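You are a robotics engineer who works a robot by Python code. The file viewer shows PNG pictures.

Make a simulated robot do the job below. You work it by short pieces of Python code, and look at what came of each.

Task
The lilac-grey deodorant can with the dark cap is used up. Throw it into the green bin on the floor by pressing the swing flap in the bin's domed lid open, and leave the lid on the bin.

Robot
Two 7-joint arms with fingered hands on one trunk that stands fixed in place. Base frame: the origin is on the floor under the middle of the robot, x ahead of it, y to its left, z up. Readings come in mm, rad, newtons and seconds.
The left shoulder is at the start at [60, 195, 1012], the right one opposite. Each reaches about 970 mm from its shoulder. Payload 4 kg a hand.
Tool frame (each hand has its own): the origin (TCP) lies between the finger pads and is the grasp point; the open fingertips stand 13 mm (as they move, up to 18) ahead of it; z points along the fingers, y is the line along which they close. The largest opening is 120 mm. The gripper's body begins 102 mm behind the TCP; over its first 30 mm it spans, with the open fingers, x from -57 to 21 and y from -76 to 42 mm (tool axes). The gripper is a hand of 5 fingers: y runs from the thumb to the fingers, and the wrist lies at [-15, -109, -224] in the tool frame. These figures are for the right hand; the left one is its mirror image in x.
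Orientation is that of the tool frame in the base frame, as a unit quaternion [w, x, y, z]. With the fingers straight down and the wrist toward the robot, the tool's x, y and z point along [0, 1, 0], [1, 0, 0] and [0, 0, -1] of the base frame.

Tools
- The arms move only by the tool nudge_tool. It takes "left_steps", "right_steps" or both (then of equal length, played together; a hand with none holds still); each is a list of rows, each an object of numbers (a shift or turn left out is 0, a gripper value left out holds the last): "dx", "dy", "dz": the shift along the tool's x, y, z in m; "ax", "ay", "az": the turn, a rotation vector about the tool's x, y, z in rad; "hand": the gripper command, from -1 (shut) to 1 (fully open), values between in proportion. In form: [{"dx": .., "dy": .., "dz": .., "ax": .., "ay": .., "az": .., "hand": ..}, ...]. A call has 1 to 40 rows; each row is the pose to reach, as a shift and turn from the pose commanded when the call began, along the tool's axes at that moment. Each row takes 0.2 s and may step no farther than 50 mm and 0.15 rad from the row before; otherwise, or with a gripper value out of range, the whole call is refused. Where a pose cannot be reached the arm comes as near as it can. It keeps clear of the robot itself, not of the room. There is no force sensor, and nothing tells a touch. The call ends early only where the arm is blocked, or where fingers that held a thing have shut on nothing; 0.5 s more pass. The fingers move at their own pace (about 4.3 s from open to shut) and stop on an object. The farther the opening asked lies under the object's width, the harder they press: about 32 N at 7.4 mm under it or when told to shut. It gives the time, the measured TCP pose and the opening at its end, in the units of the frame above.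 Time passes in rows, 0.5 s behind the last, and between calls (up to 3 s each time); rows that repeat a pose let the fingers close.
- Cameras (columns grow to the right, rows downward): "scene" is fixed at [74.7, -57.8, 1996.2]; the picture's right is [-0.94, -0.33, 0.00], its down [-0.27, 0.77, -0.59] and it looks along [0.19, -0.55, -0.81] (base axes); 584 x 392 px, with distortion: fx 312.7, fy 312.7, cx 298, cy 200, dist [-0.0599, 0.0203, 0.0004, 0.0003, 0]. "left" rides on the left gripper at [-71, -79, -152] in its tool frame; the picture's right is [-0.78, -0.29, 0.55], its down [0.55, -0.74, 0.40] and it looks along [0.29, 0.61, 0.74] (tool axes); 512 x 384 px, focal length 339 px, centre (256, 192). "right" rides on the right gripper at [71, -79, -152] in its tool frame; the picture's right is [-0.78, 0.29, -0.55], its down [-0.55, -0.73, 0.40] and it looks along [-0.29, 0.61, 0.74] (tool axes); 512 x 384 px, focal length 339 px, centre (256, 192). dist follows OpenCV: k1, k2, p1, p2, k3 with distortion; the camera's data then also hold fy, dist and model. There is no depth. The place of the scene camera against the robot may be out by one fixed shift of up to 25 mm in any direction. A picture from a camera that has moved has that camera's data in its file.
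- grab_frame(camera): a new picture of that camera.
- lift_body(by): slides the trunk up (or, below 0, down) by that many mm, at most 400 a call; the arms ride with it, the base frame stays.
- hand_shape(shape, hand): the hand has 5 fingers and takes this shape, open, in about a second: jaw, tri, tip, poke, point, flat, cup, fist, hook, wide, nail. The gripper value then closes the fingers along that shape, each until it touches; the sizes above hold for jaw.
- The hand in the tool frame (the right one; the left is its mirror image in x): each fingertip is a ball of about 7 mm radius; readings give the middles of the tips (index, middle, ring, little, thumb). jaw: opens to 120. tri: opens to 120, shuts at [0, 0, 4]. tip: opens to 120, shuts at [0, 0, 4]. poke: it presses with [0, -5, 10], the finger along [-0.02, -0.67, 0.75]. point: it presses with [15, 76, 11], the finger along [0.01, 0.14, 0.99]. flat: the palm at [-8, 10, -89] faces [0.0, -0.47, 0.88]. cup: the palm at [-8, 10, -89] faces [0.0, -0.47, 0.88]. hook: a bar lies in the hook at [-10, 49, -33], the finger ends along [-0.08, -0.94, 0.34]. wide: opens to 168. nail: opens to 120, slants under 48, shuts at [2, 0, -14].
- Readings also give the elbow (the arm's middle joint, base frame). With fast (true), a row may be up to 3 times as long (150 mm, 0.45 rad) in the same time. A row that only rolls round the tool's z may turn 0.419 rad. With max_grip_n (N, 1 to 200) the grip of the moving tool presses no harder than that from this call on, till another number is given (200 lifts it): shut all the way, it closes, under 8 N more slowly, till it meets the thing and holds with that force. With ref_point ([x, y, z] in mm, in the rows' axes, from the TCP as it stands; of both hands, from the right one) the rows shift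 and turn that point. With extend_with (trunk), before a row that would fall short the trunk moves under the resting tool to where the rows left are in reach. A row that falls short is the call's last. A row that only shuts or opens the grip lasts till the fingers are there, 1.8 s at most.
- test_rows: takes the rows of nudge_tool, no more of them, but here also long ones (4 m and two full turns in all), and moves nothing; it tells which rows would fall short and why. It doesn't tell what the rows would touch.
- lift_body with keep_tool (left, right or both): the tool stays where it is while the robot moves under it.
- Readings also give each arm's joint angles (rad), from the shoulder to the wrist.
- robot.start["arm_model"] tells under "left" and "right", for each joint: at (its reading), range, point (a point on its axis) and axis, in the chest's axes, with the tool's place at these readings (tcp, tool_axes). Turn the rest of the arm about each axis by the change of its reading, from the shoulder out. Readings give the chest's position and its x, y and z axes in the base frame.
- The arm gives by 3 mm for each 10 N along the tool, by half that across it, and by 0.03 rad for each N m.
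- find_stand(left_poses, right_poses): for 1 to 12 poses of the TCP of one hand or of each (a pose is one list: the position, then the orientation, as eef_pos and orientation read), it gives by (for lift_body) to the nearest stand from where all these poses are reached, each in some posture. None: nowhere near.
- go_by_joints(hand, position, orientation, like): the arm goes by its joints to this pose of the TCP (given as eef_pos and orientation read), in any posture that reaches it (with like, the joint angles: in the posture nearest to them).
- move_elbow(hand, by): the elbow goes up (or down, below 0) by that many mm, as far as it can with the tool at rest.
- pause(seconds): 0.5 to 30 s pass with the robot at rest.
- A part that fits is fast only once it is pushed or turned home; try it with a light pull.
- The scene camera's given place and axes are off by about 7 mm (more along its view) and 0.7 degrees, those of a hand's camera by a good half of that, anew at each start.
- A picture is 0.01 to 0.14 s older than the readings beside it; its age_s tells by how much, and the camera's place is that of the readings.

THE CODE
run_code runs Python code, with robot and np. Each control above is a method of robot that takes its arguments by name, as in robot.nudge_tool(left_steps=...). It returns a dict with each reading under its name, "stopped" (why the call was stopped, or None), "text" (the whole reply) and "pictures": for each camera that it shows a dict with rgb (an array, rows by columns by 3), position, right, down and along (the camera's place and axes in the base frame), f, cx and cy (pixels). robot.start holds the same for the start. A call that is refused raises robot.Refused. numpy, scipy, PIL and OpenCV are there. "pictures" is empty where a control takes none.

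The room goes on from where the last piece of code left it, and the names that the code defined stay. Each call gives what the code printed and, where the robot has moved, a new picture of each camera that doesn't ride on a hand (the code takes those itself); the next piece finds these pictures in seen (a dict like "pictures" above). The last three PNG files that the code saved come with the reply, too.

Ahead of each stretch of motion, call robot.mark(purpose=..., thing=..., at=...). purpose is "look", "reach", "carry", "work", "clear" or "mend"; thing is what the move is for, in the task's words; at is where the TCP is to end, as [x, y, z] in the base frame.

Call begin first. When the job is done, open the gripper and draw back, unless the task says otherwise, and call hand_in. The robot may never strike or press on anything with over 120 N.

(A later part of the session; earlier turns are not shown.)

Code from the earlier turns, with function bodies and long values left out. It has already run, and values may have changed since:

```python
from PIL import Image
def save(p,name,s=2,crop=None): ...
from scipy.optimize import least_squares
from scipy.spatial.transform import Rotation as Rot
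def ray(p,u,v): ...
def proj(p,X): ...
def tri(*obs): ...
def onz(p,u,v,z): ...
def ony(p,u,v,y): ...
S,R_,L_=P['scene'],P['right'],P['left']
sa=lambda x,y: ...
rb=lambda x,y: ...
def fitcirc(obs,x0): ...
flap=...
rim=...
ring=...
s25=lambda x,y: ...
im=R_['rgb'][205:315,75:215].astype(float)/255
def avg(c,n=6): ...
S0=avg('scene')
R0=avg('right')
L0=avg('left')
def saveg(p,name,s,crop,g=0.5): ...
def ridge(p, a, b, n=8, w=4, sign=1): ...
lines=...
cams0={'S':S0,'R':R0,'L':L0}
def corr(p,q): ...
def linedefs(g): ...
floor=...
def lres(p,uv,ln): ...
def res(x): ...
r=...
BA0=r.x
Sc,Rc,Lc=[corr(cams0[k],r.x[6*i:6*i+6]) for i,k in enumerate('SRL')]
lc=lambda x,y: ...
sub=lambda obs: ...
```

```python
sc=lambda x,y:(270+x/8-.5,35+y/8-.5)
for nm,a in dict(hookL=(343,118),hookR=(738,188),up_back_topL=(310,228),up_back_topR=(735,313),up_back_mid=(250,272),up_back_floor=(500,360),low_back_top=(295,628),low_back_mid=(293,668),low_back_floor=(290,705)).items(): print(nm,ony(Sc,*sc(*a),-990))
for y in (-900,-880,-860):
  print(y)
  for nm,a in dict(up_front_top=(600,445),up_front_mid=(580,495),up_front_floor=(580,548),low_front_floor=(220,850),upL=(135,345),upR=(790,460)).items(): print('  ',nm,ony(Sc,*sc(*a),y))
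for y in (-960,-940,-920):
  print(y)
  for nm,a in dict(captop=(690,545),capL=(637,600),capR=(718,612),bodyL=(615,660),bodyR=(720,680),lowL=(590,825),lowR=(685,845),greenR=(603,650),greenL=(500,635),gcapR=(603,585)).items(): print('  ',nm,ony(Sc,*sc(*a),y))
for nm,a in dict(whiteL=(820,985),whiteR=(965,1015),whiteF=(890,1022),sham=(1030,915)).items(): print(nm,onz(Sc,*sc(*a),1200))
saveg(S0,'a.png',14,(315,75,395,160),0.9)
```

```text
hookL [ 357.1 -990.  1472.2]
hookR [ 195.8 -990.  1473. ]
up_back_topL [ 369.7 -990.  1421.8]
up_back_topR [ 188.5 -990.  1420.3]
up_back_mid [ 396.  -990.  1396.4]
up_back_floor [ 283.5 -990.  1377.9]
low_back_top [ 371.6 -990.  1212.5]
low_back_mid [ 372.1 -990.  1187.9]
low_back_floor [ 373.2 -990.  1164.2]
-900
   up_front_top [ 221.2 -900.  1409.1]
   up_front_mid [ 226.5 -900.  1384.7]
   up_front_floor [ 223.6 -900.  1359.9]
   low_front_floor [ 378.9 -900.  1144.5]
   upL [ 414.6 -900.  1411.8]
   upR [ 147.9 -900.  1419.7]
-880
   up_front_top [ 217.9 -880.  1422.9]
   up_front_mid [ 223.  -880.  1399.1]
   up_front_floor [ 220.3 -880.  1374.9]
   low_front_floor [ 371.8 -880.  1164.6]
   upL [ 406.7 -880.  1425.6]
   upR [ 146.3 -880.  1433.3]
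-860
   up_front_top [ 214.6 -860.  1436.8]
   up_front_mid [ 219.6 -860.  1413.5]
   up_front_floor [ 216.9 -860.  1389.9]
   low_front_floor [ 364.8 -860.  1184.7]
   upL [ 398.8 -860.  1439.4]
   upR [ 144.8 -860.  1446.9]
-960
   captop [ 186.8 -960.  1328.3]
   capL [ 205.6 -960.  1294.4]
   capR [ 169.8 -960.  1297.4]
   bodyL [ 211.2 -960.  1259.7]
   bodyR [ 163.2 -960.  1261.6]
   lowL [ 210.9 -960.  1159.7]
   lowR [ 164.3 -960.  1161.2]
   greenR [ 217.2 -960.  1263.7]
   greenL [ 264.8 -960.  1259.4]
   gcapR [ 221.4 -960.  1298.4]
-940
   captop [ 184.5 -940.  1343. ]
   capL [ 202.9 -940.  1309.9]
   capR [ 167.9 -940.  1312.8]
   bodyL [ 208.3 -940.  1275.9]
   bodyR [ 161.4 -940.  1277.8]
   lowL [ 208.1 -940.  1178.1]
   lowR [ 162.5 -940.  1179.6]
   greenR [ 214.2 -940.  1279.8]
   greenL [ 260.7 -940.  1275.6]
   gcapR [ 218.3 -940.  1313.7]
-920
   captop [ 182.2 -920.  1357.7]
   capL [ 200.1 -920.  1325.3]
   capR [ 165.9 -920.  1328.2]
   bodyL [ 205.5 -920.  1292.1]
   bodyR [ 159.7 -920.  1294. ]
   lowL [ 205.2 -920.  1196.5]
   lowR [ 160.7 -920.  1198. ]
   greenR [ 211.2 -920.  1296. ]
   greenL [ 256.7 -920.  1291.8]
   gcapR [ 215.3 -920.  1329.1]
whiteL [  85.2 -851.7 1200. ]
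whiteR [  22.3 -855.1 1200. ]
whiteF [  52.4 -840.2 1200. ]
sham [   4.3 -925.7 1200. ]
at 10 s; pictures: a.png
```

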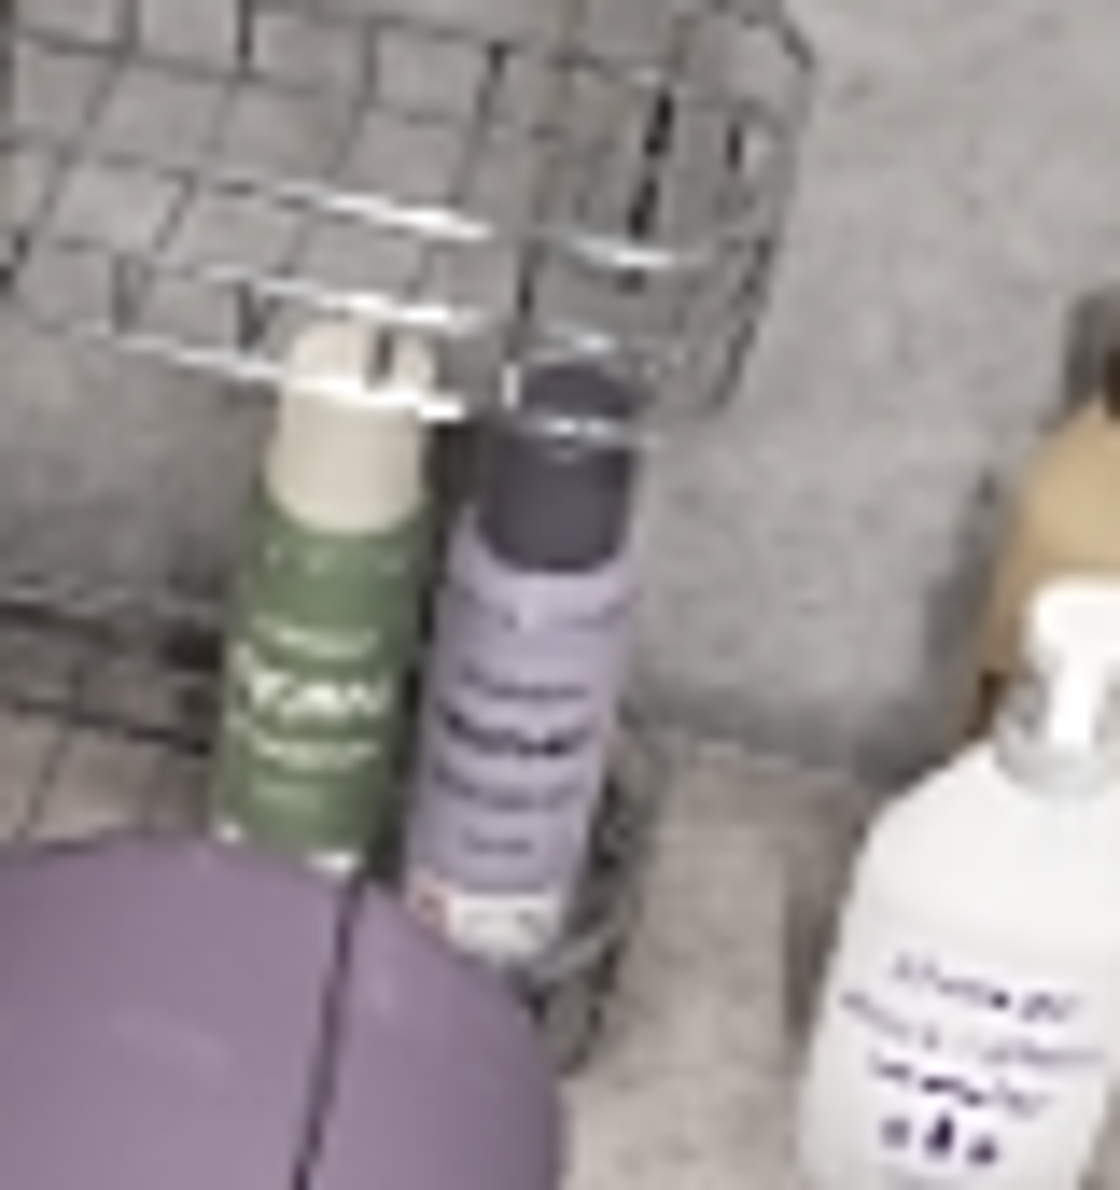

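```python
AM=robot.start['arm_model']
st=dict(robot.start)
def q2R(q): return Rot.from_quat([q[1],q[2],q[3],q[0]]).as_matrix()
def R2q(R):
    q=Rot.from_matrix(R).as_quat();return [float(q[3]),float(q[0]),float(q[1]),float(q[2])]
def fk(q,h='right',dz=0):
    m=AM[h];Rm=np.eye(3);t=np.zeros(3);pts=[]
    for i in range(7):
        p=np.array(m['point'][i]);a=np.array(m['axis'][i]);a=a/np.linalg.norm(a)
        pts.append(Rm@p+t)
        Ri=Rot.from_rotvec(a*(q[i]-m['at'][i])).as_matrix()
        t=Rm@(p-Ri@p)+t;Rm=Rm@Ri
    C=np.array(st['chest axes']).T;c=np.array(st['chest position'])+[0,0,dz]
    return C@(Rm@np.array(m['tcp'])+t)+c, C@Rm@np.array(m['tool_axes']).T, np.array([C@p+c for p in pts])
def ik(p,R,q0,h='right',dz=0,w=3):
    rg=np.array(AM[h]['range']);q0=np.clip(q0,rg[:,0]+.021,rg[:,1]-.021)
    def f(q):
        P_,R2,_=fk(q,h,dz);return np.r_[P_-p,300*Rot.from_matrix(R2@R.T).as_rotvec(),w*(q-q0)]
    r=least_squares(f,q0,bounds=(rg[:,0]+.02,rg[:,1]-.02));return r.x,np.linalg.norm(r.fun[:6])
q0=np.array(st['right_joint angles']);print(fk(q0))
def sideR(a,pitch=0):
    a=np.radians(a);z=np.array([np.sin(a),-np.cos(a),0]);x=np.array([0,0,1.]);y=np.cross(z,x)
    return np.stack([x,y,z],1)@Rot.from_rotvec([0,-np.radians(pitch),0]).as_matrix()
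Rg=sideR(22)
pre=np.array([180,-890,1352])-Rg[:,2]*170
q1,e=ik(pre,Rg,np.array([-1.2,-.3,.3,1.4,0,0.5,0]));print(pre,q1.round(2),e,fk(q1)[2].round())
q1,e=ik(pre,Rg,q0);print(pre,q1.round(2),e,fk(q1)[2].round())
q2,e=ik(np.array([180,-890,1352]),Rg,q1);print(q2.round(2),e,fk(q2)[2].round())
for s in np.linspace(0,1,9):
    p,Rr,pts=fk(q0+(q1-q0)*s);print(round(s,2),p.round(),Rr[:,2].round(2),Rr[:,0].round(2),pts[3].round())
```

```text
(array([ 258.52484697, -322.15393926, 1447.03572095]), array([[ 7.53923771e-04,  1.00002259e+00, -4.28979896e-03],
       [ 1.00001813e+00, -8.10570669e-04, -1.40252778e-03],
       [-1.40398535e-03, -4.29064788e-03, -1.00004079e+00]]), array([[  60.37604   , -137.5277    ,  856.22192   ],
       [  60.32823726, -194.52815319, 1012.34352249],
       [  30.57359101, -228.71828167, 1107.83095784],
       [  -7.49489676, -294.16898112, 1345.59069443],
       [  22.67927077, -299.5853429 , 1460.88590836],
       [ 150.83625331, -336.7030947 , 1671.20312235],
       [ 192.7831402 , -336.89406683, 1615.11062267]]))
[ 116.31687912 -732.37874472 1352.        ] [-0.06 -0.8  -0.36  1.86  1.   -1.38 -0.33] 0.07431156319906378 [[  60. -138.  856.]
 [  60. -195. 1012.]
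 [ -16. -224. 1080.]
 [-168. -313. 1256.]
 [ -91. -377. 1321.]
 [ 133. -484. 1337.]
 [ 115. -552. 1337.]]
[ 116.31687912 -732.37874472 1352.        ] [ 1.07 -0.6  -0.01  1.83  1.43 -0.72 -0.03] 0.16493671588837822 [[  60. -138.  856.]
 [  60. -194. 1012.]
 [  32. -176. 1112.]
 [ -19. -165. 1356.]
 [  25. -268. 1396.]
 [ 133. -484. 1337.]
 [ 115. -552. 1337.]]
[ 1.09 -0.11 -0.04  1.31  1.49 -0.67 -0.09] 0.04219894451347266 [[  60. -138.  856.]
 [  60. -194. 1012.]
 [  55. -221. 1115.]
 [  58. -315. 1345.]
 [  97. -420. 1389.]
 [ 197. -642. 1337.]
 [ 179. -710. 1337.]]
0.0 [ 259. -322. 1447.] [-0. -0. -1.] [ 0.  1. -0.] [  -7. -294. 1346.]
0.12 [ 331. -304. 1444.] [ 0.18  0.13 -0.98] [-0.05  0.99  0.13] [ -17. -285. 1346.]
0.25 [ 395. -303. 1450.] [ 0.38  0.28 -0.88] [-0.05  0.96  0.29] [ -25. -274. 1347.]
0.38 [ 445. -330. 1466.] [ 0.6   0.38 -0.71] [-0.03  0.89  0.46] [ -31. -260. 1348.]
0.5 [ 471. -397. 1485.] [ 0.81  0.35 -0.47] [0.02 0.78 0.63] [ -35. -244. 1350.]
0.62 [ 458. -497. 1493.] [ 0.97  0.14 -0.21] [0.08 0.63 0.78] [ -36. -226. 1352.]
0.75 [ 392. -611. 1477.] [ 0.97 -0.22 -0.01] [0.11 0.43 0.89] [ -34. -206. 1354.]
0.88 [ 271. -701. 1429.] [ 0.77 -0.63  0.07] [0.09 0.22 0.97] [ -29. -185. 1355.]
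1.0 [ 116. -732. 1352.] [ 0.37 -0.93  0.  ] [0. 0. 1.] [ -19. -165. 1356.]
at 10 s; pictures: none, as the robot has not moved
```

```python
cur=dict(robot.start)
def pose(h='right'): return np.array(cur[h+'_eef_pos'],float),q2R(cur[h+'_orientation'])
cmd={'right':pose('right'),'left':pose('left')}
def rows_from(poses,h='right',hands=None):
    p0,R0_=cmd[h];out=[]
    for i,(p,R) in enumerate(poses):
        d=R0_.T@(np.array(p)-p0)/1000;a=Rot.from_matrix(R0_.T@R).as_rotvec()
        r=dict(dx=float(d[0]),dy=float(d[1]),dz=float(d[2]),ax=float(a[0]),ay=float(a[1]),az=float(a[2]))
        if hands is not None and hands[i] is not None: r['hand']=float(hands[i])
        out.append(r)
    return out
def ease(n,k=0.25):
    t=np.linspace(0,1,n+1);v=np.minimum(1,np.minimum((t[:-1]+.5/n)/k,(1-t[:-1]-.5/n)/k));s=np.cumsum(v);return s/s[-1]
def seg(A,B,n,bulge=(0,0,0),k=0.25):
    rv=Rot.from_matrix(A[1].T@B[1]).as_rotvec()
    return [(A[0]+(B[0]-A[0])*s+4*s*(1-s)*np.array(bulge),A[1]@Rot.from_rotvec(rv*s).as_matrix()) for s in ease(n,k)]
def steps(poses,h='right'):
    L=[cmd[h]]+list(poses)
    return max(np.linalg.norm(b[0]-a[0]) for a,b in zip(L,L[1:])).round(1),round(max(Rot.from_matrix(a[1].T@b[1]).magnitude() for a,b in zip(L,L[1:])),3)
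def show(r,h='right'):
    print('stopped',r['stopped'],'t',r['time'])
    for k in ['eef_pos','orientation','opening','shape','fingertips','joint angles','elbow']: print(' ',k,r.get(h+'_'+k))
    print('  chest',r.get('chest position'),r.get('trunk travel left (down, up)'))
def go(poses,h='right',hands=None,**kw):
    r=robot.nudge_tool(**{h+'_steps':rows_from(poses,h,hands)},**kw)
    cur.update(r)
    cmd[h]=(np.array(poses[-1][0],float),poses[-1][1]) if not r['stopped'] else pose(h)
    show(r,h)
    p,R=pose(h);print('  err',(p-poses[-1][0]).round(1),Rot.from_matrix(R@poses[-1][1].T).as_rotvec().round(3))
    if r['stopped']: print(r['text'])
    return r
op=lambda mm:mm/60-1
path=seg(cmd['right'],(pre,Rg),25,bulge=(110,-20,50),k=0.18)
print(steps(path))
q=q0
for p,R in path[::2]:
    q,e=ik(p,R,q);print(p.round(),R[:,2].round(2),q.round(2),round(e,1),fk(q)[2][[3,5]].round().tolist())
print(robot.test_rows(right_steps=rows_from(path))['text'])
```

```text
(np.float64(31.2), 0.14)
[ 255. -330. 1448.] [ 0.01  0.   -1.  ] [ 0.02 -0.3   0.51  0.94 -0.46  1.95  0.11] 0.0 [[-12.0, -295.0, 1344.0], [143.0, -344.0, 1670.0]]
[ 267. -350. 1452.] [ 0.1   0.02 -0.99] [ 0.04 -0.34  0.44  0.97 -0.46  1.84  0.12] 0.0 [[-23.0, -294.0, 1342.0], [136.0, -358.0, 1664.0]]
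[ 286. -391. 1458.] [ 0.27  0.02 -0.96] [ 0.07 -0.43  0.32  1.09 -0.46  1.6   0.19] 0.0 [[-51.0, -291.0, 1335.0], [121.0, -379.0, 1644.0]]
[ 300. -435. 1461.] [ 0.46 -0.02 -0.89] [ 0.14 -0.53  0.23  1.27 -0.47  1.3   0.31] 0.0 [[-85.0, -278.0, 1325.0], [106.0, -395.0, 1612.0]]
[ 305. -478. 1460.] [ 0.61 -0.09 -0.79] [ 0.25 -0.64  0.16  1.46 -0.49  1.    0.48] 0.0 [[-112.0, -252.0, 1317.0], [97.0, -403.0, 1574.0]]
[ 302. -520. 1456.] [ 0.72 -0.2  -0.66] [ 0.45 -0.72  0.13  1.64 -0.51  0.69  0.68] 0.0 [[-122.0, -207.0, 1316.0], [94.0, -407.0, 1532.0]]
[ 291. -559. 1447.] [ 0.79 -0.32 -0.52] [ 0.75 -0.77  0.14  1.8  -0.46  0.38  0.9 ] 0.0 [[-96.0, -147.0, 1327.0], [97.0, -410.0, 1489.0]]
[ 272. -598. 1435.] [ 0.8  -0.46 -0.38] [ 1.13 -0.8   0.2   1.91 -0.32  0.12  1.07] 0.0 [[-30.0, -93.0, 1340.0], [105.0, -413.0, 1448.0]]
[ 244. -635. 1419.] [ 0.76 -0.6  -0.25] [ 1.5  -0.81  0.3   1.98 -0.1  -0.04  1.22] 0.0 [[56.0, -70.0, 1344.0], [116.0, -421.0, 1411.0]]
[ 207. -670. 1400.] [ 0.66 -0.74 -0.13] [ 1.85 -0.82  0.42  2.    0.13 -0.11  1.36] 0.0 [[140.0, -77.0, 1337.0], [126.0, -435.0, 1379.0]]
[ 163. -704. 1376.] [ 0.53 -0.85 -0.05] [ 2.18 -0.84  0.53  1.98  0.33 -0.09  1.52] 0.0 [[214.0, -109.0, 1320.0], [133.0, -457.0, 1354.0]]
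[ 129. -725. 1358.] [ 0.41 -0.91 -0.01] [ 2.23 -0.78  0.45  1.88  1.38 -0.01  0.55] 14.9 [[210.0, -134.0, 1328.0], [124.0, -478.0, 1326.0]]
[ 116. -732. 1352.] [ 0.37 -0.93 -0.  ] [ 1.8  -0.65  0.26  1.83  1.79 -0.29 -0.07] 0.2 [[113.0, -131.0, 1357.0], [133.0, -484.0, 1337.0]]
right hand would fall short: row 22, 23, 24, 25 (row 22: joint 1 at its end (1 is at the shoulder); short by 6.0 mm and 0.035 rad; another posture of the arm reaches the last pose; with extend_with the robot looks for a place from which the rows are in reach)
right fingertips at the last pose, as now bent (base frame): [[57.0, -761.0, 1358.0], [57.0, -761.0, 1341.0], [54.0, -756.0, 1324.0], [46.0, -740.0, 1309.0], [180.0, -708.0, 1352.0]]
at 13 s; pictures: scene
```

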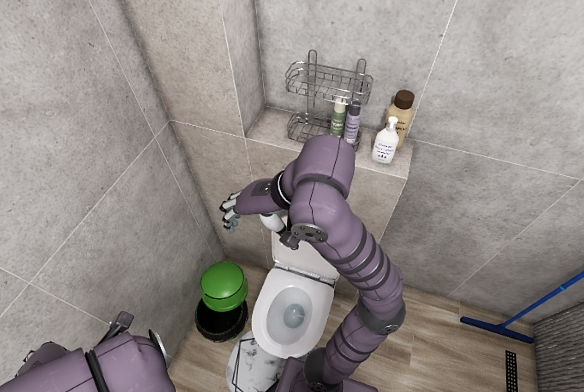

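```python
Rg=sideR(25)
can0=np.array([180,-890,1352.])
pre=can0-Rg[:,2]*150
rng=np.random.default_rng(0);rg=np.array(AM['right']['range']);sol=[]
for i in range(150):
    q,e=ik(pre,Rg,rng.uniform(rg[:,0],rg[:,1]),w=1)
    if e<1: sol.append(q)
sol.sort(key=lambda q:np.linalg.norm(q-q0))
for q in sol[::4]: print(q.round(2),round(np.linalg.norm(q-q0),2),fk(q)[2][3].round())
```

```text
[ 1.06 -0.56 -0.07  1.79  1.41 -0.62 -0.03] 3.53 [ -17. -179. 1358.]
[ 1.12 -0.55 -0.04  1.79  1.43 -0.59 -0.03] 3.53 [  -8. -175. 1360.]
[ 1.22 -0.55  0.    1.78  1.46 -0.54 -0.01] 3.54 [   8. -170. 1362.]
[ 1.35 -0.55  0.06  1.78  1.51 -0.48 -0.  ] 3.56 [  30. -164. 1364.]
[ 1.44 -0.56  0.1   1.78  1.54 -0.43  0.  ] 3.57 [  44. -160. 1365.]
[ 0.56 -0.62 -0.27  1.79  1.26 -0.88 -0.13] 3.59 [ -93. -222. 1331.]
[ 1.65 -0.57  0.19  1.78  1.64 -0.32 -0.  ] 3.64 [  80. -154. 1364.]
[ 0.3  -0.68 -0.36  1.8   1.16 -1.04 -0.21] 3.67 [-129. -255. 1306.]
[ 1.85 -0.6   0.25  1.79  1.8  -0.19 -0.07] 3.75 [ 116. -151. 1360.]
[-0.95 -1.24 -0.57  2.04 -2.84  1.8   2.46] 3.93 [-109. -503. 1055.]
[ 1.22 -0.58 -0.12  2.13 -2.28  0.56 -2.51] 3.95 [ 1.00e+00 -1.60e+02  1.36e+03]
[ 1.41 -0.59 -0.04  2.12 -2.35  0.46 -2.38] 3.98 [  32. -151. 1363.]
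[-2.23 -1.39  0.05  1.84  2.34  1.49  1.27] 4.09 [ 268. -482. 1013.]
[-0.58 -1.04 -0.37  1.86  0.68 -1.6  -0.67] 4.15 [-173. -424. 1150.]
[-0.72  0.75 -2.55  1.83  0.85  0.03  1.22] 4.31 [ 239. -170. 1317.]
[-0.72  0.75 -2.55  1.83  0.85  0.03  1.23] 4.31 [ 239. -170. 1317.]
[-0.72  0.76 -2.51  1.9   0.46 -0.04  1.62] 4.35 [ 240. -168. 1316.]
[ 2.02 -0.64  0.21  1.89  2.65  0.04 -0.87] 4.42 [ 147. -148. 1353.]
[ 2.01 -0.64  0.19  1.93  2.84  0.07 -1.07] 4.59 [ 143. -147. 1354.]
[-0.61  0.82 -2.48  2.04 -0.3  -0.2   2.46] 4.7 [ 267. -175. 1300.]
[-0.03  1.09 -2.55  2.14 -0.91 -0.73 -2.87] 5.4 [ 359. -270. 1188.]
[-0.03  1.09 -2.55  2.14 -0.91 -0.73 -2.87] 5.4 [ 359. -270. 1187.]
[-0.03  1.09 -2.55  2.14 -0.91 -0.73 -2.87] 5.4 [ 359. -270. 1188.]
[-0.03  1.09 -2.55  2.14 -0.91 -0.73 -2.87] 5.4 [ 359. -270. 1187.]
[-0.03  1.09 -2.55  2.14 -0.91 -0.73 -2.87] 5.4 [ 359. -270. 1187.]
at 13 s; pictures: none, as the robot has not moved
```

```python
def resample(fn,dp=44,da=0.135,k=0.15,N=400,nmin=3):
    ss=np.linspace(0,1,N+1);Ps=[fn(s) for s in ss]
    c=np.r_[0,np.cumsum([max(np.linalg.norm(b[0]-a[0])/dp,Rot.from_matrix(a[1].T@b[1]).magnitude()/da) for a,b in zip(Ps,Ps[1:])])]
    n=max(nmin,int(np.ceil(c[-1]/(1-k))))
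    return [fn(np.interp(e*c[-1],c,ss)) for e in ease(n,k)]
def orth(R): return Rot.from_matrix(R).as_matrix()
def jpath(qa,qb,A,B,h='right',dz=0,prof=None):
    pa,Ra,_=fk(qa,h,dz);pb,Rb,_=fk(qb,h,dz)
    ea=Rot.from_matrix(orth(Ra).T@A[1]).as_rotvec();eb=Rot.from_matrix(orth(Rb).T@B[1]).as_rotvec()
    def fn(s):
        p,R,_=fk(qa+(qb-qa)*(s if prof is None else prof(s)),h,dz)
        return p+(A[0]-pa)*(1-s)+(B[0]-pb)*s, orth(R)@Rot.from_rotvec(ea*(1-s)+eb*s).as_matrix()
    return fn
q1,e=ik(pre,Rg,np.array([0.3,-0.68,-0.36,1.8,1.16,-1.04,-0.21]))
for c in (0,0.5,0.9):
    prof=lambda s:np.array([s,s,s,s,s,s+c*s*(1-s),s])-np.array([0,0,0,0,c*s*(1-s),0,0])
    path=resample(jpath(q0,q1,cmd['right'],(pre,Rg),prof=prof))
    print(c,len(path),steps(path),sum(np.linalg.norm(b[0]-a[0]) for a,b in zip(path,path[1:])))
    print([p.round().tolist() for p,R in path[::3]])
    print(robot.test_rows(right_steps=rows_from(path))['text'])
```

```text
0 29 (np.float64(43.2), 0.133) 852.0314738596923
[[257.0, -326.0, 1448.0], [314.0, -312.0, 1456.0], [388.0, -308.0, 1489.0], [427.0, -345.0, 1531.0], [431.0, -420.0, 1564.0], [402.0, -517.0, 1571.0], [344.0, -616.0, 1545.0], [263.0, -696.0, 1487.0], [173.0, -744.0, 1407.0], [120.0, -754.0, 1356.0]]
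every row is in reach
right fingertips at the last pose, as now bent (base frame): [[59.0, -785.0, 1358.0], [58.0, -785.0, 1341.0], [55.0, -781.0, 1324.0], [47.0, -765.0, 1309.0], [179.0, -726.0, 1352.0]]
0.5 29 (np.float64(43.9), 0.135) 886.8562930911723
[[257.0, -327.0, 1449.0], [314.0, -327.0, 1469.0], [389.0, -337.0, 1521.0], [426.0, -372.0, 1580.0], [420.0, -439.0, 1625.0], [377.0, -531.0, 1634.0], [308.0, -628.0, 1596.0], [231.0, -703.0, 1521.0], [157.0, -745.0, 1421.0], [119.0, -754.0, 1356.0]]
every row is in reach
right fingertips at the last pose, as now bent (base frame): [[59.0, -785.0, 1358.0], [58.0, -785.0, 1341.0], [55.0, -781.0, 1324.0], [47.0, -765.0, 1309.0], [179.0, -726.0, 1352.0]]
0.9 31 (np.float64(43.5), 0.134) 949.3475338380835
[[257.0, -327.0, 1449.0], [307.0, -332.0, 1471.0], [378.0, -348.0, 1530.0], [416.0, -376.0, 1601.0], [412.0, -420.0, 1665.0], [367.0, -492.0, 1696.0], [297.0, -586.0, 1673.0], [226.0, -669.0, 1601.0], [167.0, -727.0, 1501.0], [127.0, -752.0, 1393.0], [117.0, -754.0, 1352.0]]
every row is in reach
right fingertips at the last pose, as now bent (base frame): [[59.0, -785.0, 1358.0], [58.0, -785.0, 1341.0], [55.0, -781.0, 1324.0], [47.0, -765.0, 1309.0], [179.0, -726.0, 1352.0]]
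at 17 s; pictures: scene
```

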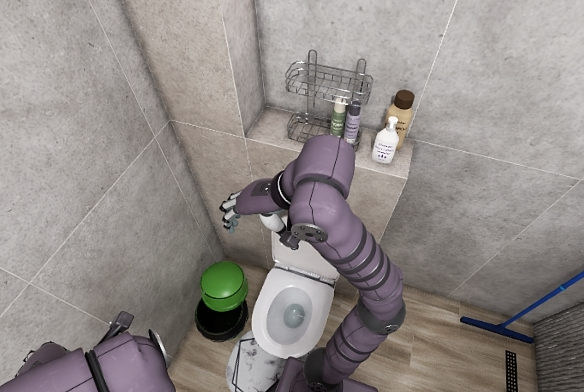

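```python
for c in (-0.4,0):
    prof=lambda s:np.array([s,s,s,s,s,s+c*s*(1-s),s])-np.array([0,0,0,0,c*s*(1-s),0,0])
    path=resample(jpath(q0,q1,cmd['right'],(pre,Rg),prof=prof))
    t=robot.test_rows(right_steps=rows_from(path))['text']
    if t.startswith('every row') and min(p[1] for p,R in path)>-760: break
print(c,len(path),[p.round().tolist() for p,R in path[::3]])
robot.mark(purpose='reach',thing='lilac-grey deodorant can',at=pre.round().tolist())
r=robot.hand_shape(shape='tri',hand='right');cur.update(r);show(r)
r=go(path,hands=[op(60)]*len(path))
R1=avg('right',3);S1=avg('scene',3)
save(R1,'right.png',2.5);saveg(S1,'a.png',8,(270,35,430,185),1)
```

```text
-0.4 30 [[256.0, -325.0, 1447.0], [300.0, -295.0, 1438.0], [365.0, -272.0, 1454.0], [409.0, -299.0, 1492.0], [429.0, -371.0, 1526.0], [419.0, -470.0, 1540.0], [377.0, -575.0, 1526.0], [305.0, -667.0, 1484.0], [212.0, -730.0, 1421.0], [132.0, -753.0, 1363.0]]
stopped None t 18.8
  eef_pos [251.9, -327.9, 1448.4]
  orientation [0.0, 0.707, 0.707, 0.001]
  opening 120.0
  shape tri
  fingertips [[8.2, 66.8, 5.4], [-9.3, 67.4, 5.3], [-23.7, -10.6, -62.0], [-38.2, -12.5, -66.0], [-0.3, -66.4, 0.4]]
  joint angles [0.021, -0.286, 0.534, 0.937, -0.464, 1.96, 0.122]
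  elbow [-11.2, -293.6, 1347.5]
  chest [-3.9, -2.9, 1012.7] [-434.0, 156.0]
stopped None t 26.3
  eef_pos [115.7, -752.3, 1353.9]
  orientation [0.379, 0.596, -0.38, 0.597]
  opening 62.1
  shape tri
  fingertips [[8.8, 36.3, 4.1], [-9.2, 36.8, 3.3], [-22.0, -10.2, -66.2], [-37.1, -11.1, -73.9], [-0.2, -38.8, 3.0]]
  joint angles [1.108, -0.565, -0.024, 1.796, 1.435, -0.62, -0.033]
  elbow [-10.4, -170.5, 1356.1]
  chest [-4.0, -3.0, 1012.7] [-434.0, 156.0]
  err [-0.9  1.8  1.9] [ 0.    -0.002  0.001]
at 27 s; pictures: scene, right.png, a.png
```

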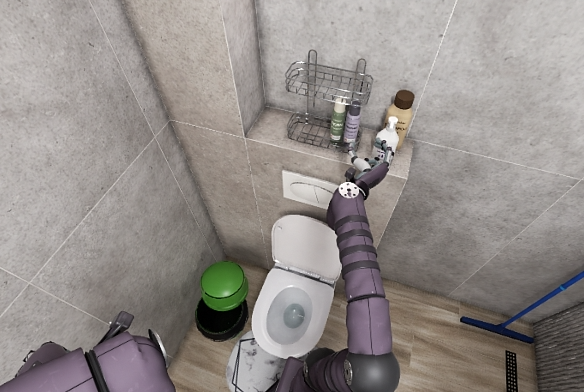

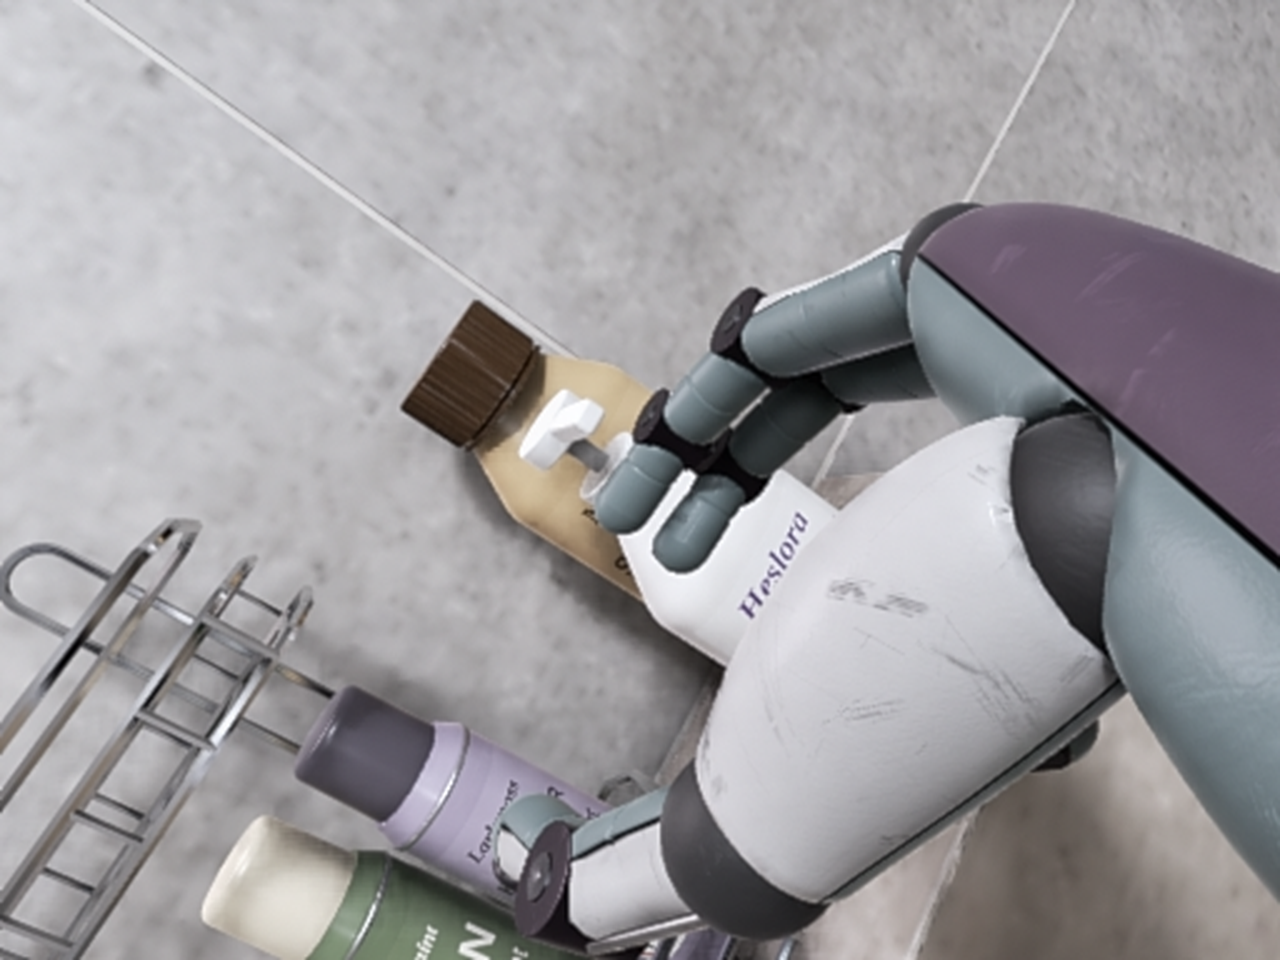

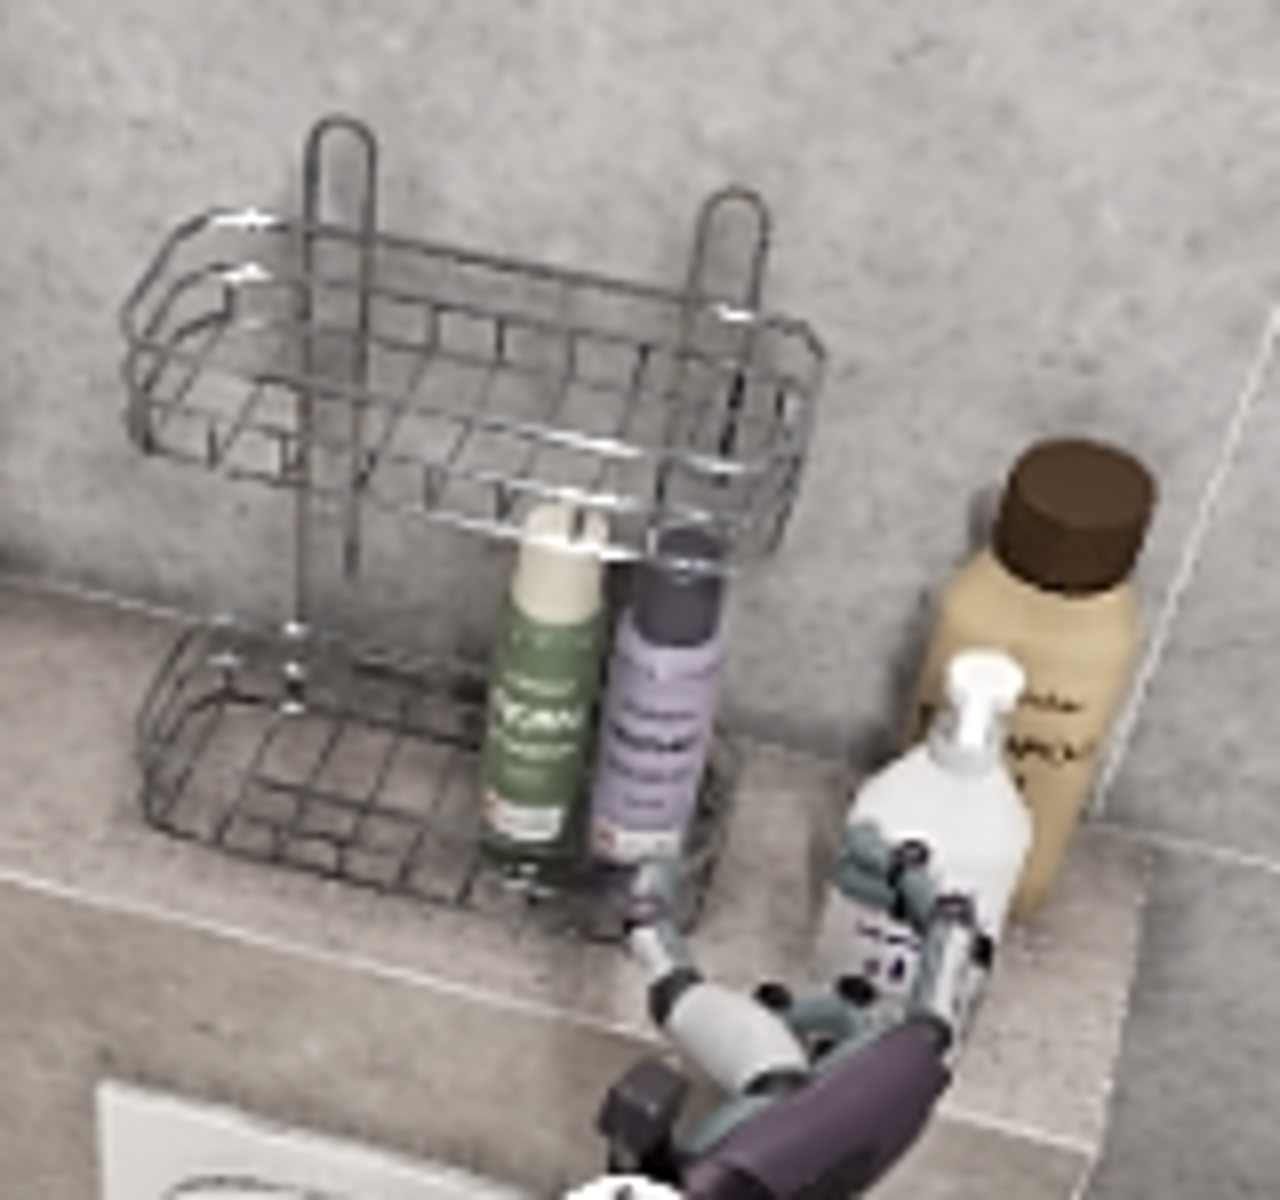

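```python
from PIL import ImageDraw
def overlay(p,name,s,crop,pts=(),curves=(),g=1):
    im=p.get('rgbf',p['rgb'].astype(float))[crop[1]:crop[3],crop[0]:crop[2]]/255
    I=Image.fromarray((im**g*255).astype(np.uint8));I=I.resize((int(I.width*s),int(I.height*s)),Image.BICUBIC);d=ImageDraw.Draw(I)
    T=lambda X:(proj(p,X)+.5-np.array(crop[:2]))*s
    for X in pts:
        u,v=T(X)[0];d.ellipse([u-3,v-3,u+3,v+3],outline='red')
    for i,C in enumerate(curves): d.line([tuple(a) for a in T(C)],fill=['red','yellow','cyan','magenta'][i%4])
    I.save(name)
def circ(c,r,R=np.eye(3)):
    t=np.linspace(0,2*np.pi,49);return np.array(c)+(R@np.stack([r*np.cos(t),r*np.sin(t),0*t])).T
def ball(p,c,r):
    d=np.array(c)-p['position'];d/=np.linalg.norm(d);a=np.cross(d,[0.1,0.2,1]);a/=np.linalg.norm(a);return circ(c,r,np.stack([a,np.cross(d,a),d],1))
p1,Rp1=pose();tips1=[p1+Rp1@np.array(t) for t in cur['right_fingertips']]
print(R1['position'])
overlay(R1,'a.png',4,(70,190,330,384),curves=[ball(R1,t,7) for t in tips1])
S1c=corr(S1,BA0[:6])
overlay(S1c,'b.png',14,(325,90,405,175),curves=[ball(S1c,t,7) for t in tips1])
print('hookR',tri((S1c,*sc(738,188)),(R1,*s25(10,563))))
print('captop',tri((S1c,*sc(690,548)),(R1,*s25(320,730))))
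print('gcaptop',tri((S1c,*sc(565,523)),(R1,*s25(230,865))))
print('shamtop',tri((S1c,*sc(1082,482)),(R1,*s25(438,354))))
print('pump',tri((S1c,*sc(985,672)),(R1,*s25(543,422))))
```

```text
[ 124.4 -582.6 1424.5]
hookR (array([ 188.1, -945.8, 1497.9]), [2.3, 2.3])
captop (array([ 177.4, -884.5, 1382.5]), [0.5, 0.5])
gcaptop (array([ 226.3, -884.3, 1382.8]), [2.0, 2.0])
shamtop (array([  39.6, -925.6, 1418.9]), [0.4, 0.4])
pump (array([  56.5, -851.3, 1380.6]), [0.1, 0.1])
at 27 s; pictures: a.png, b.png
```

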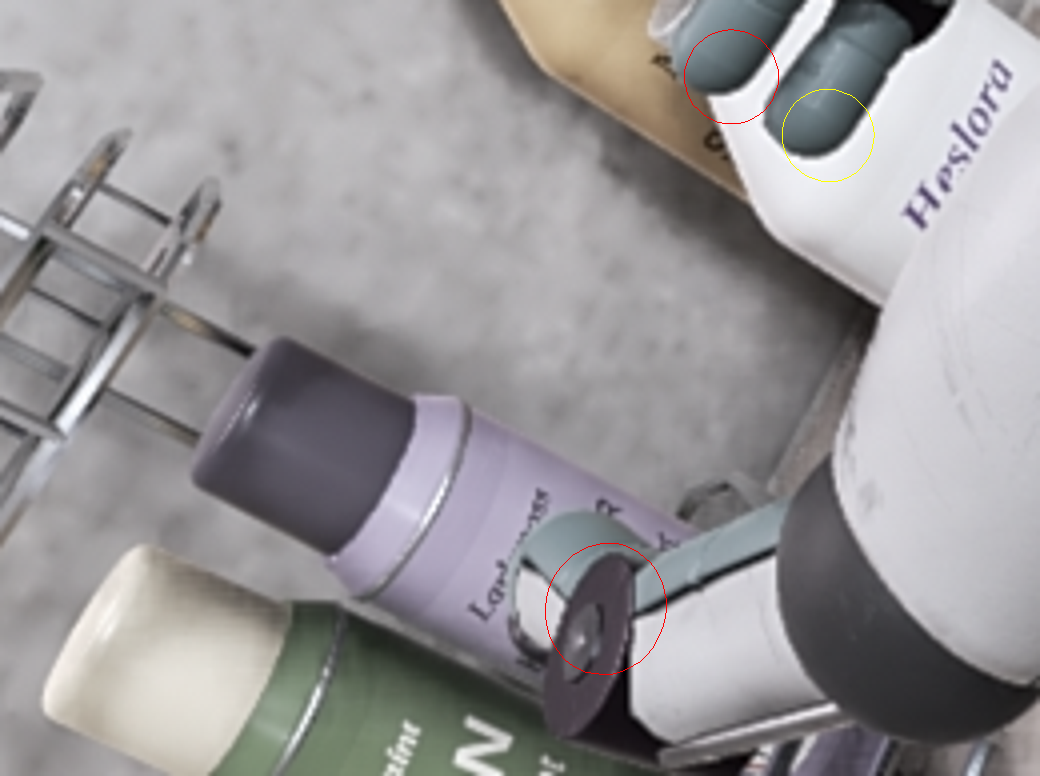

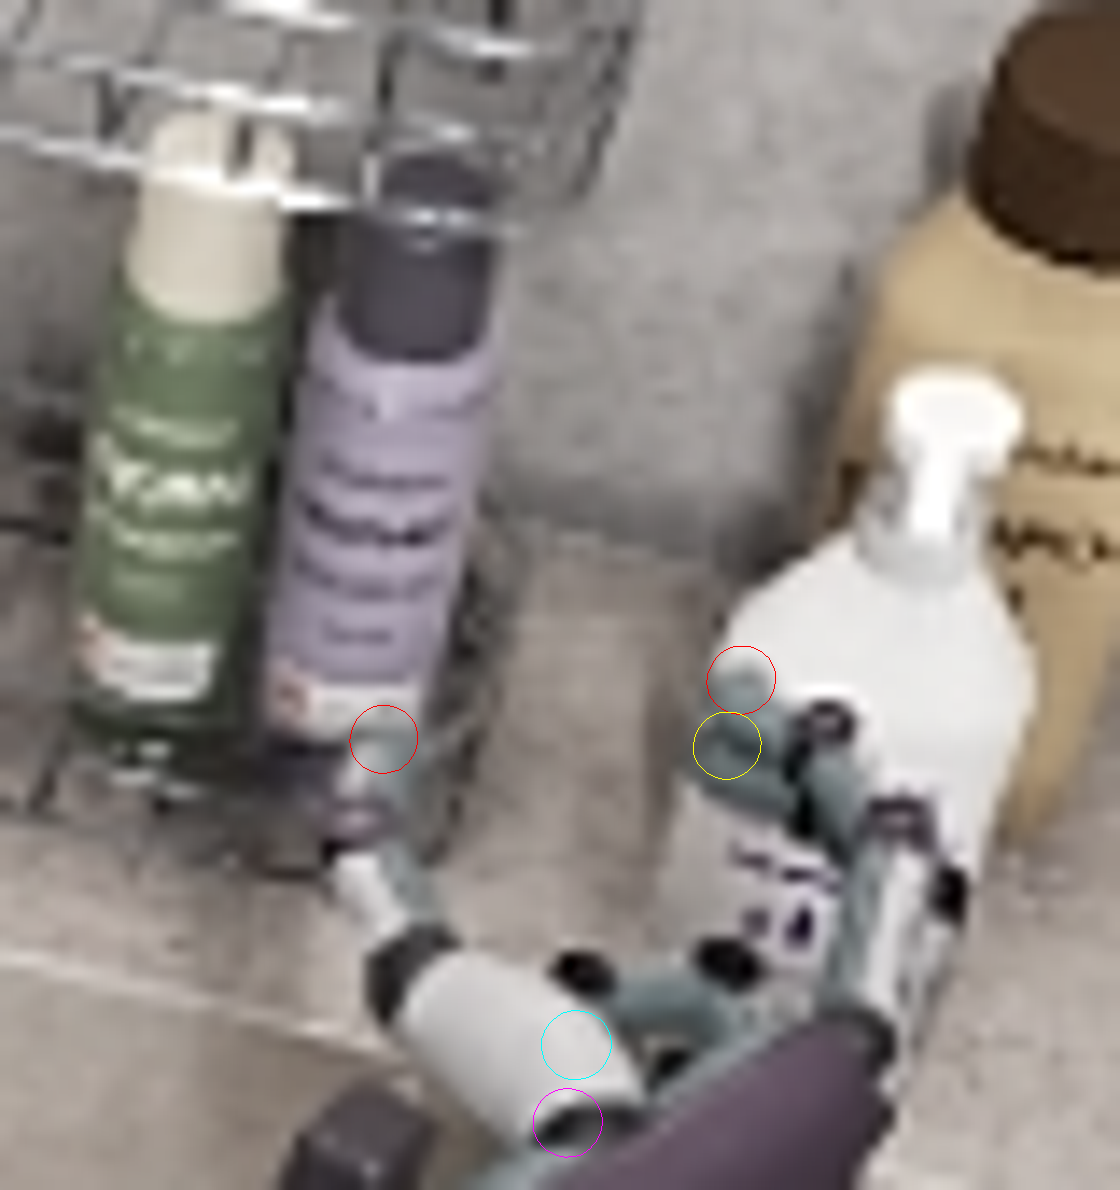

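```python
def corrc(p,q):
    # correction in the camera's own axes (same for all pictures of one mount)
    p=dict(p);B=orth(np.stack([p['right'],p['down'],p['along']],1))
    p['position']=np.array(p['position'])+B@q[:3];B2=B@Rot.from_rotvec(q[3:]).as_matrix()
    p['right'],p['down'],p['along']=B2.T;return p
ra=lambda x,y:(70+x/4-.5,190+y/4-.5)
sb=lambda x,y:(325+x/14-.5,90+y/14-.5)
def tipsof(r,h): return [np.array(r[h+'_eef_pos'])+q2R(r[h+'_orientation'])@np.array(t) for t in r[h+'_fingertips']]
def tips_cam(p,tips,h):
    # tips in base frame consistent with this picture's camera data
    s=1 if h=='right' else -1
    Bt=BT[h];B=orth(np.stack([p['right'],p['down'],p['along']],1));R=B@Bt.T
    return [p['position']+R@(np.array(t)-[71*s,-79,-152]) for t in tips]
g=robot.grab_frame(camera='right');print([k for k in g.keys()])
BT={'right':Rp1.T@orth(np.stack([R1['right'],R1['down'],R1['along']],1)),'left':q2R(st['left_orientation']).T@orth(np.stack([L0['right'],L0['down'],L0['along']],1))}
print(BT['right'].T.round(3),Rp1.T@(R1['position']-p1))
tR0=tips_cam(R0,st['right_fingertips'],'right');tL0=tips_cam(L0,st['left_fingertips'],'left')
views={'S':(S0,0),'R':(R0,1),'L':(L0,2),'R1':(R1,1)}
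lines['R1']=[('yb_v',ridge(R1,s25(85,3),s25(470,290),10))];floor['R1']=[('yw_h',[s25(955,850),s25(922,950)]),('yb_h',[s25(690,712)])]
known=[('R',tR0[0],s25(667,422)),('R',tR0[1],s25(720,458)),('R',tR0[2],s25(778,483)),('L',tL0[0],s25(617,452)),('L',tL0[1],s25(568,486)),('L',tL0[2],s25(514,510)),
 ('R1',tips1[0],ra(718,50)),('R1',tips1[1],ra(808,113)),('R1',tips1[4],ra(588,574)),('S',tips1[0],sb(735,698)),('S',tips1[1],sb(725,760)),('S',tips1[4],sb(385,755))]
common=[[('S',sc(738,188)),('R1',s25(10,563))],[('S',sc(690,548)),('R1',s25(320,730))],[('S',sc(1082,482)),('R1',s25(438,354))],[('S',sc(985,672)),('R1',s25(543,422))]]
def res2(x):
    out=[];D=linedefs(x[18:]);C={k:corrc(p,x[6*i:6*i+6]) for k,(p,i) in views.items()}
    for i in range(3): q=x[6*i:6*i+6];out+=list(q[:3]/(14 if i==0 else 3))+list(q[3:]/(0.01 if i==0 else 0.006))
    for k,p in C.items():
        for nm,pts in lines[k]: out+=[lres(p,uv,D[nm])/0.8 for uv in pts]
        for nm,pts in floor[k]: out+=[lres(p,uv,D[nm])/1.5 for uv in pts]
    for k,X,uv in known: out+=list((proj(C[k],X)[0]-uv)/(0.7 if k=='S' else 1.5))
    for c in common:
        (o1,d1),(o2,d2)=[ray(C[k],*uv) for k,uv in c];n=np.cross(d1,d2);out.append((o1-o2)@n/np.linalg.norm(n)/2)
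    return np.array(out)
r=least_squares(res2,np.r_[np.zeros(18),BA0[18:]],x_scale=np.r_[[1,1,1,.001,.001,.001]*3,[1]*8],loss='soft_l1');BA=r.x
np.set_printoptions(suppress=True,linewidth=150)
print(BA[:18].reshape(3,6).round(4),BA[18:].round(1),r.fun[-28:].round(1))
cS=lambda p:corrc(p,BA[:6]);cR=lambda p:corrc(p,BA[6:12]);cL=lambda p:corrc(p,BA[12:18])
S1c=cS(S1);R1c=cR(R1)
def cyl(obs,x0):
    def f(q):
        out=[]
        for p,uv,s in obs:
            o,d=ray(p,*uv);n=np.array([-d[1],d[0]])/np.hypot(*d[:2]);out.append((q[:2]-o[:2])@n*s-q[2])
        return out
    r=least_squares(f,x0);return r.x.round(1),r.fun.round(1)
print('cap',cyl([(R1c,ra(300,345),1),(R1c,ra(400,392),1),(R1c,ra(210,495),-1),(R1c,ra(320,551),-1),(S1c,sb(343,260),-1),(S1c,sb(493,280),1)],[177,-885,17]))
print('captop',tri((S1c,*sb(432,190)),(R1c,*ra(233,405))))
print('cap front bottom',tri((S1c,*sb(405,362)),(R1c,*ra(388,487))))
print('seam front',tri((S1c,*sb(400,418)),(R1c,*ra(436,513))))
print('green cap front bottom',tri((S1c,*sb(205,322)),(R1c,*ra(258,706))))
print('hookR',tri((S1c,*sc(738,188)),(R1c,*s25(3,580))))
save(R1,'a.png',6,(0,195,160,384));saveg(S1,'b.png',12,(280,45,380,160),1)
```

```text
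['stopped', 'text', 'taken', 'pictures']
[[-0.785  0.29  -0.547]
 [-0.549 -0.734  0.398]
 [-0.286  0.613  0.736]] [  70.50919627  -79.92443896 -149.99559093]
[[-5.4073 -2.1977  4.7958  0.0001 -0.0007 -0.0003]
 [ 2.5531  5.0238  4.6699 -0.0022 -0.0075 -0.0026]
 [-0.1802 -1.3776 -7.6725  0.0019 -0.0016  0.0031]] [  870.5  1199.9   -99.8  -699.5  -804.1   551.5 -1003.3   -12.5] [-0.5  0.3 -0.9  1.2 -0.4  1.4 -0.  -0.6  0.4  0.5 -0.2  0.4  1.  -1.6  2.5 -1.9  0.   0.5  0.7  0.2  0.3  0.6 -0.2  0.4 -0.5  1.1 -0.  -0.2]
cap (array([ 181. , -893.8,   17.2]), array([-0.7,  0.7, -0.1,  0.1,  0. , -0.1]))
captop (array([ 181.6, -897.6, 1376.6]), [0.2, 0.2])
cap front bottom (array([ 178.5, -878.6, 1343.2]), [0.0, 0.0])
seam front (array([ 176.8, -870.1, 1334. ]), [0.4, 0.4])
green cap front bottom (array([ 225.5, -877.8, 1342.7]), [0.2, 0.2])
hookR (array([ 195.3, -958. , 1493.9]), [2.6, 2.6])
at 30 s; pictures: a.png, b.png
```

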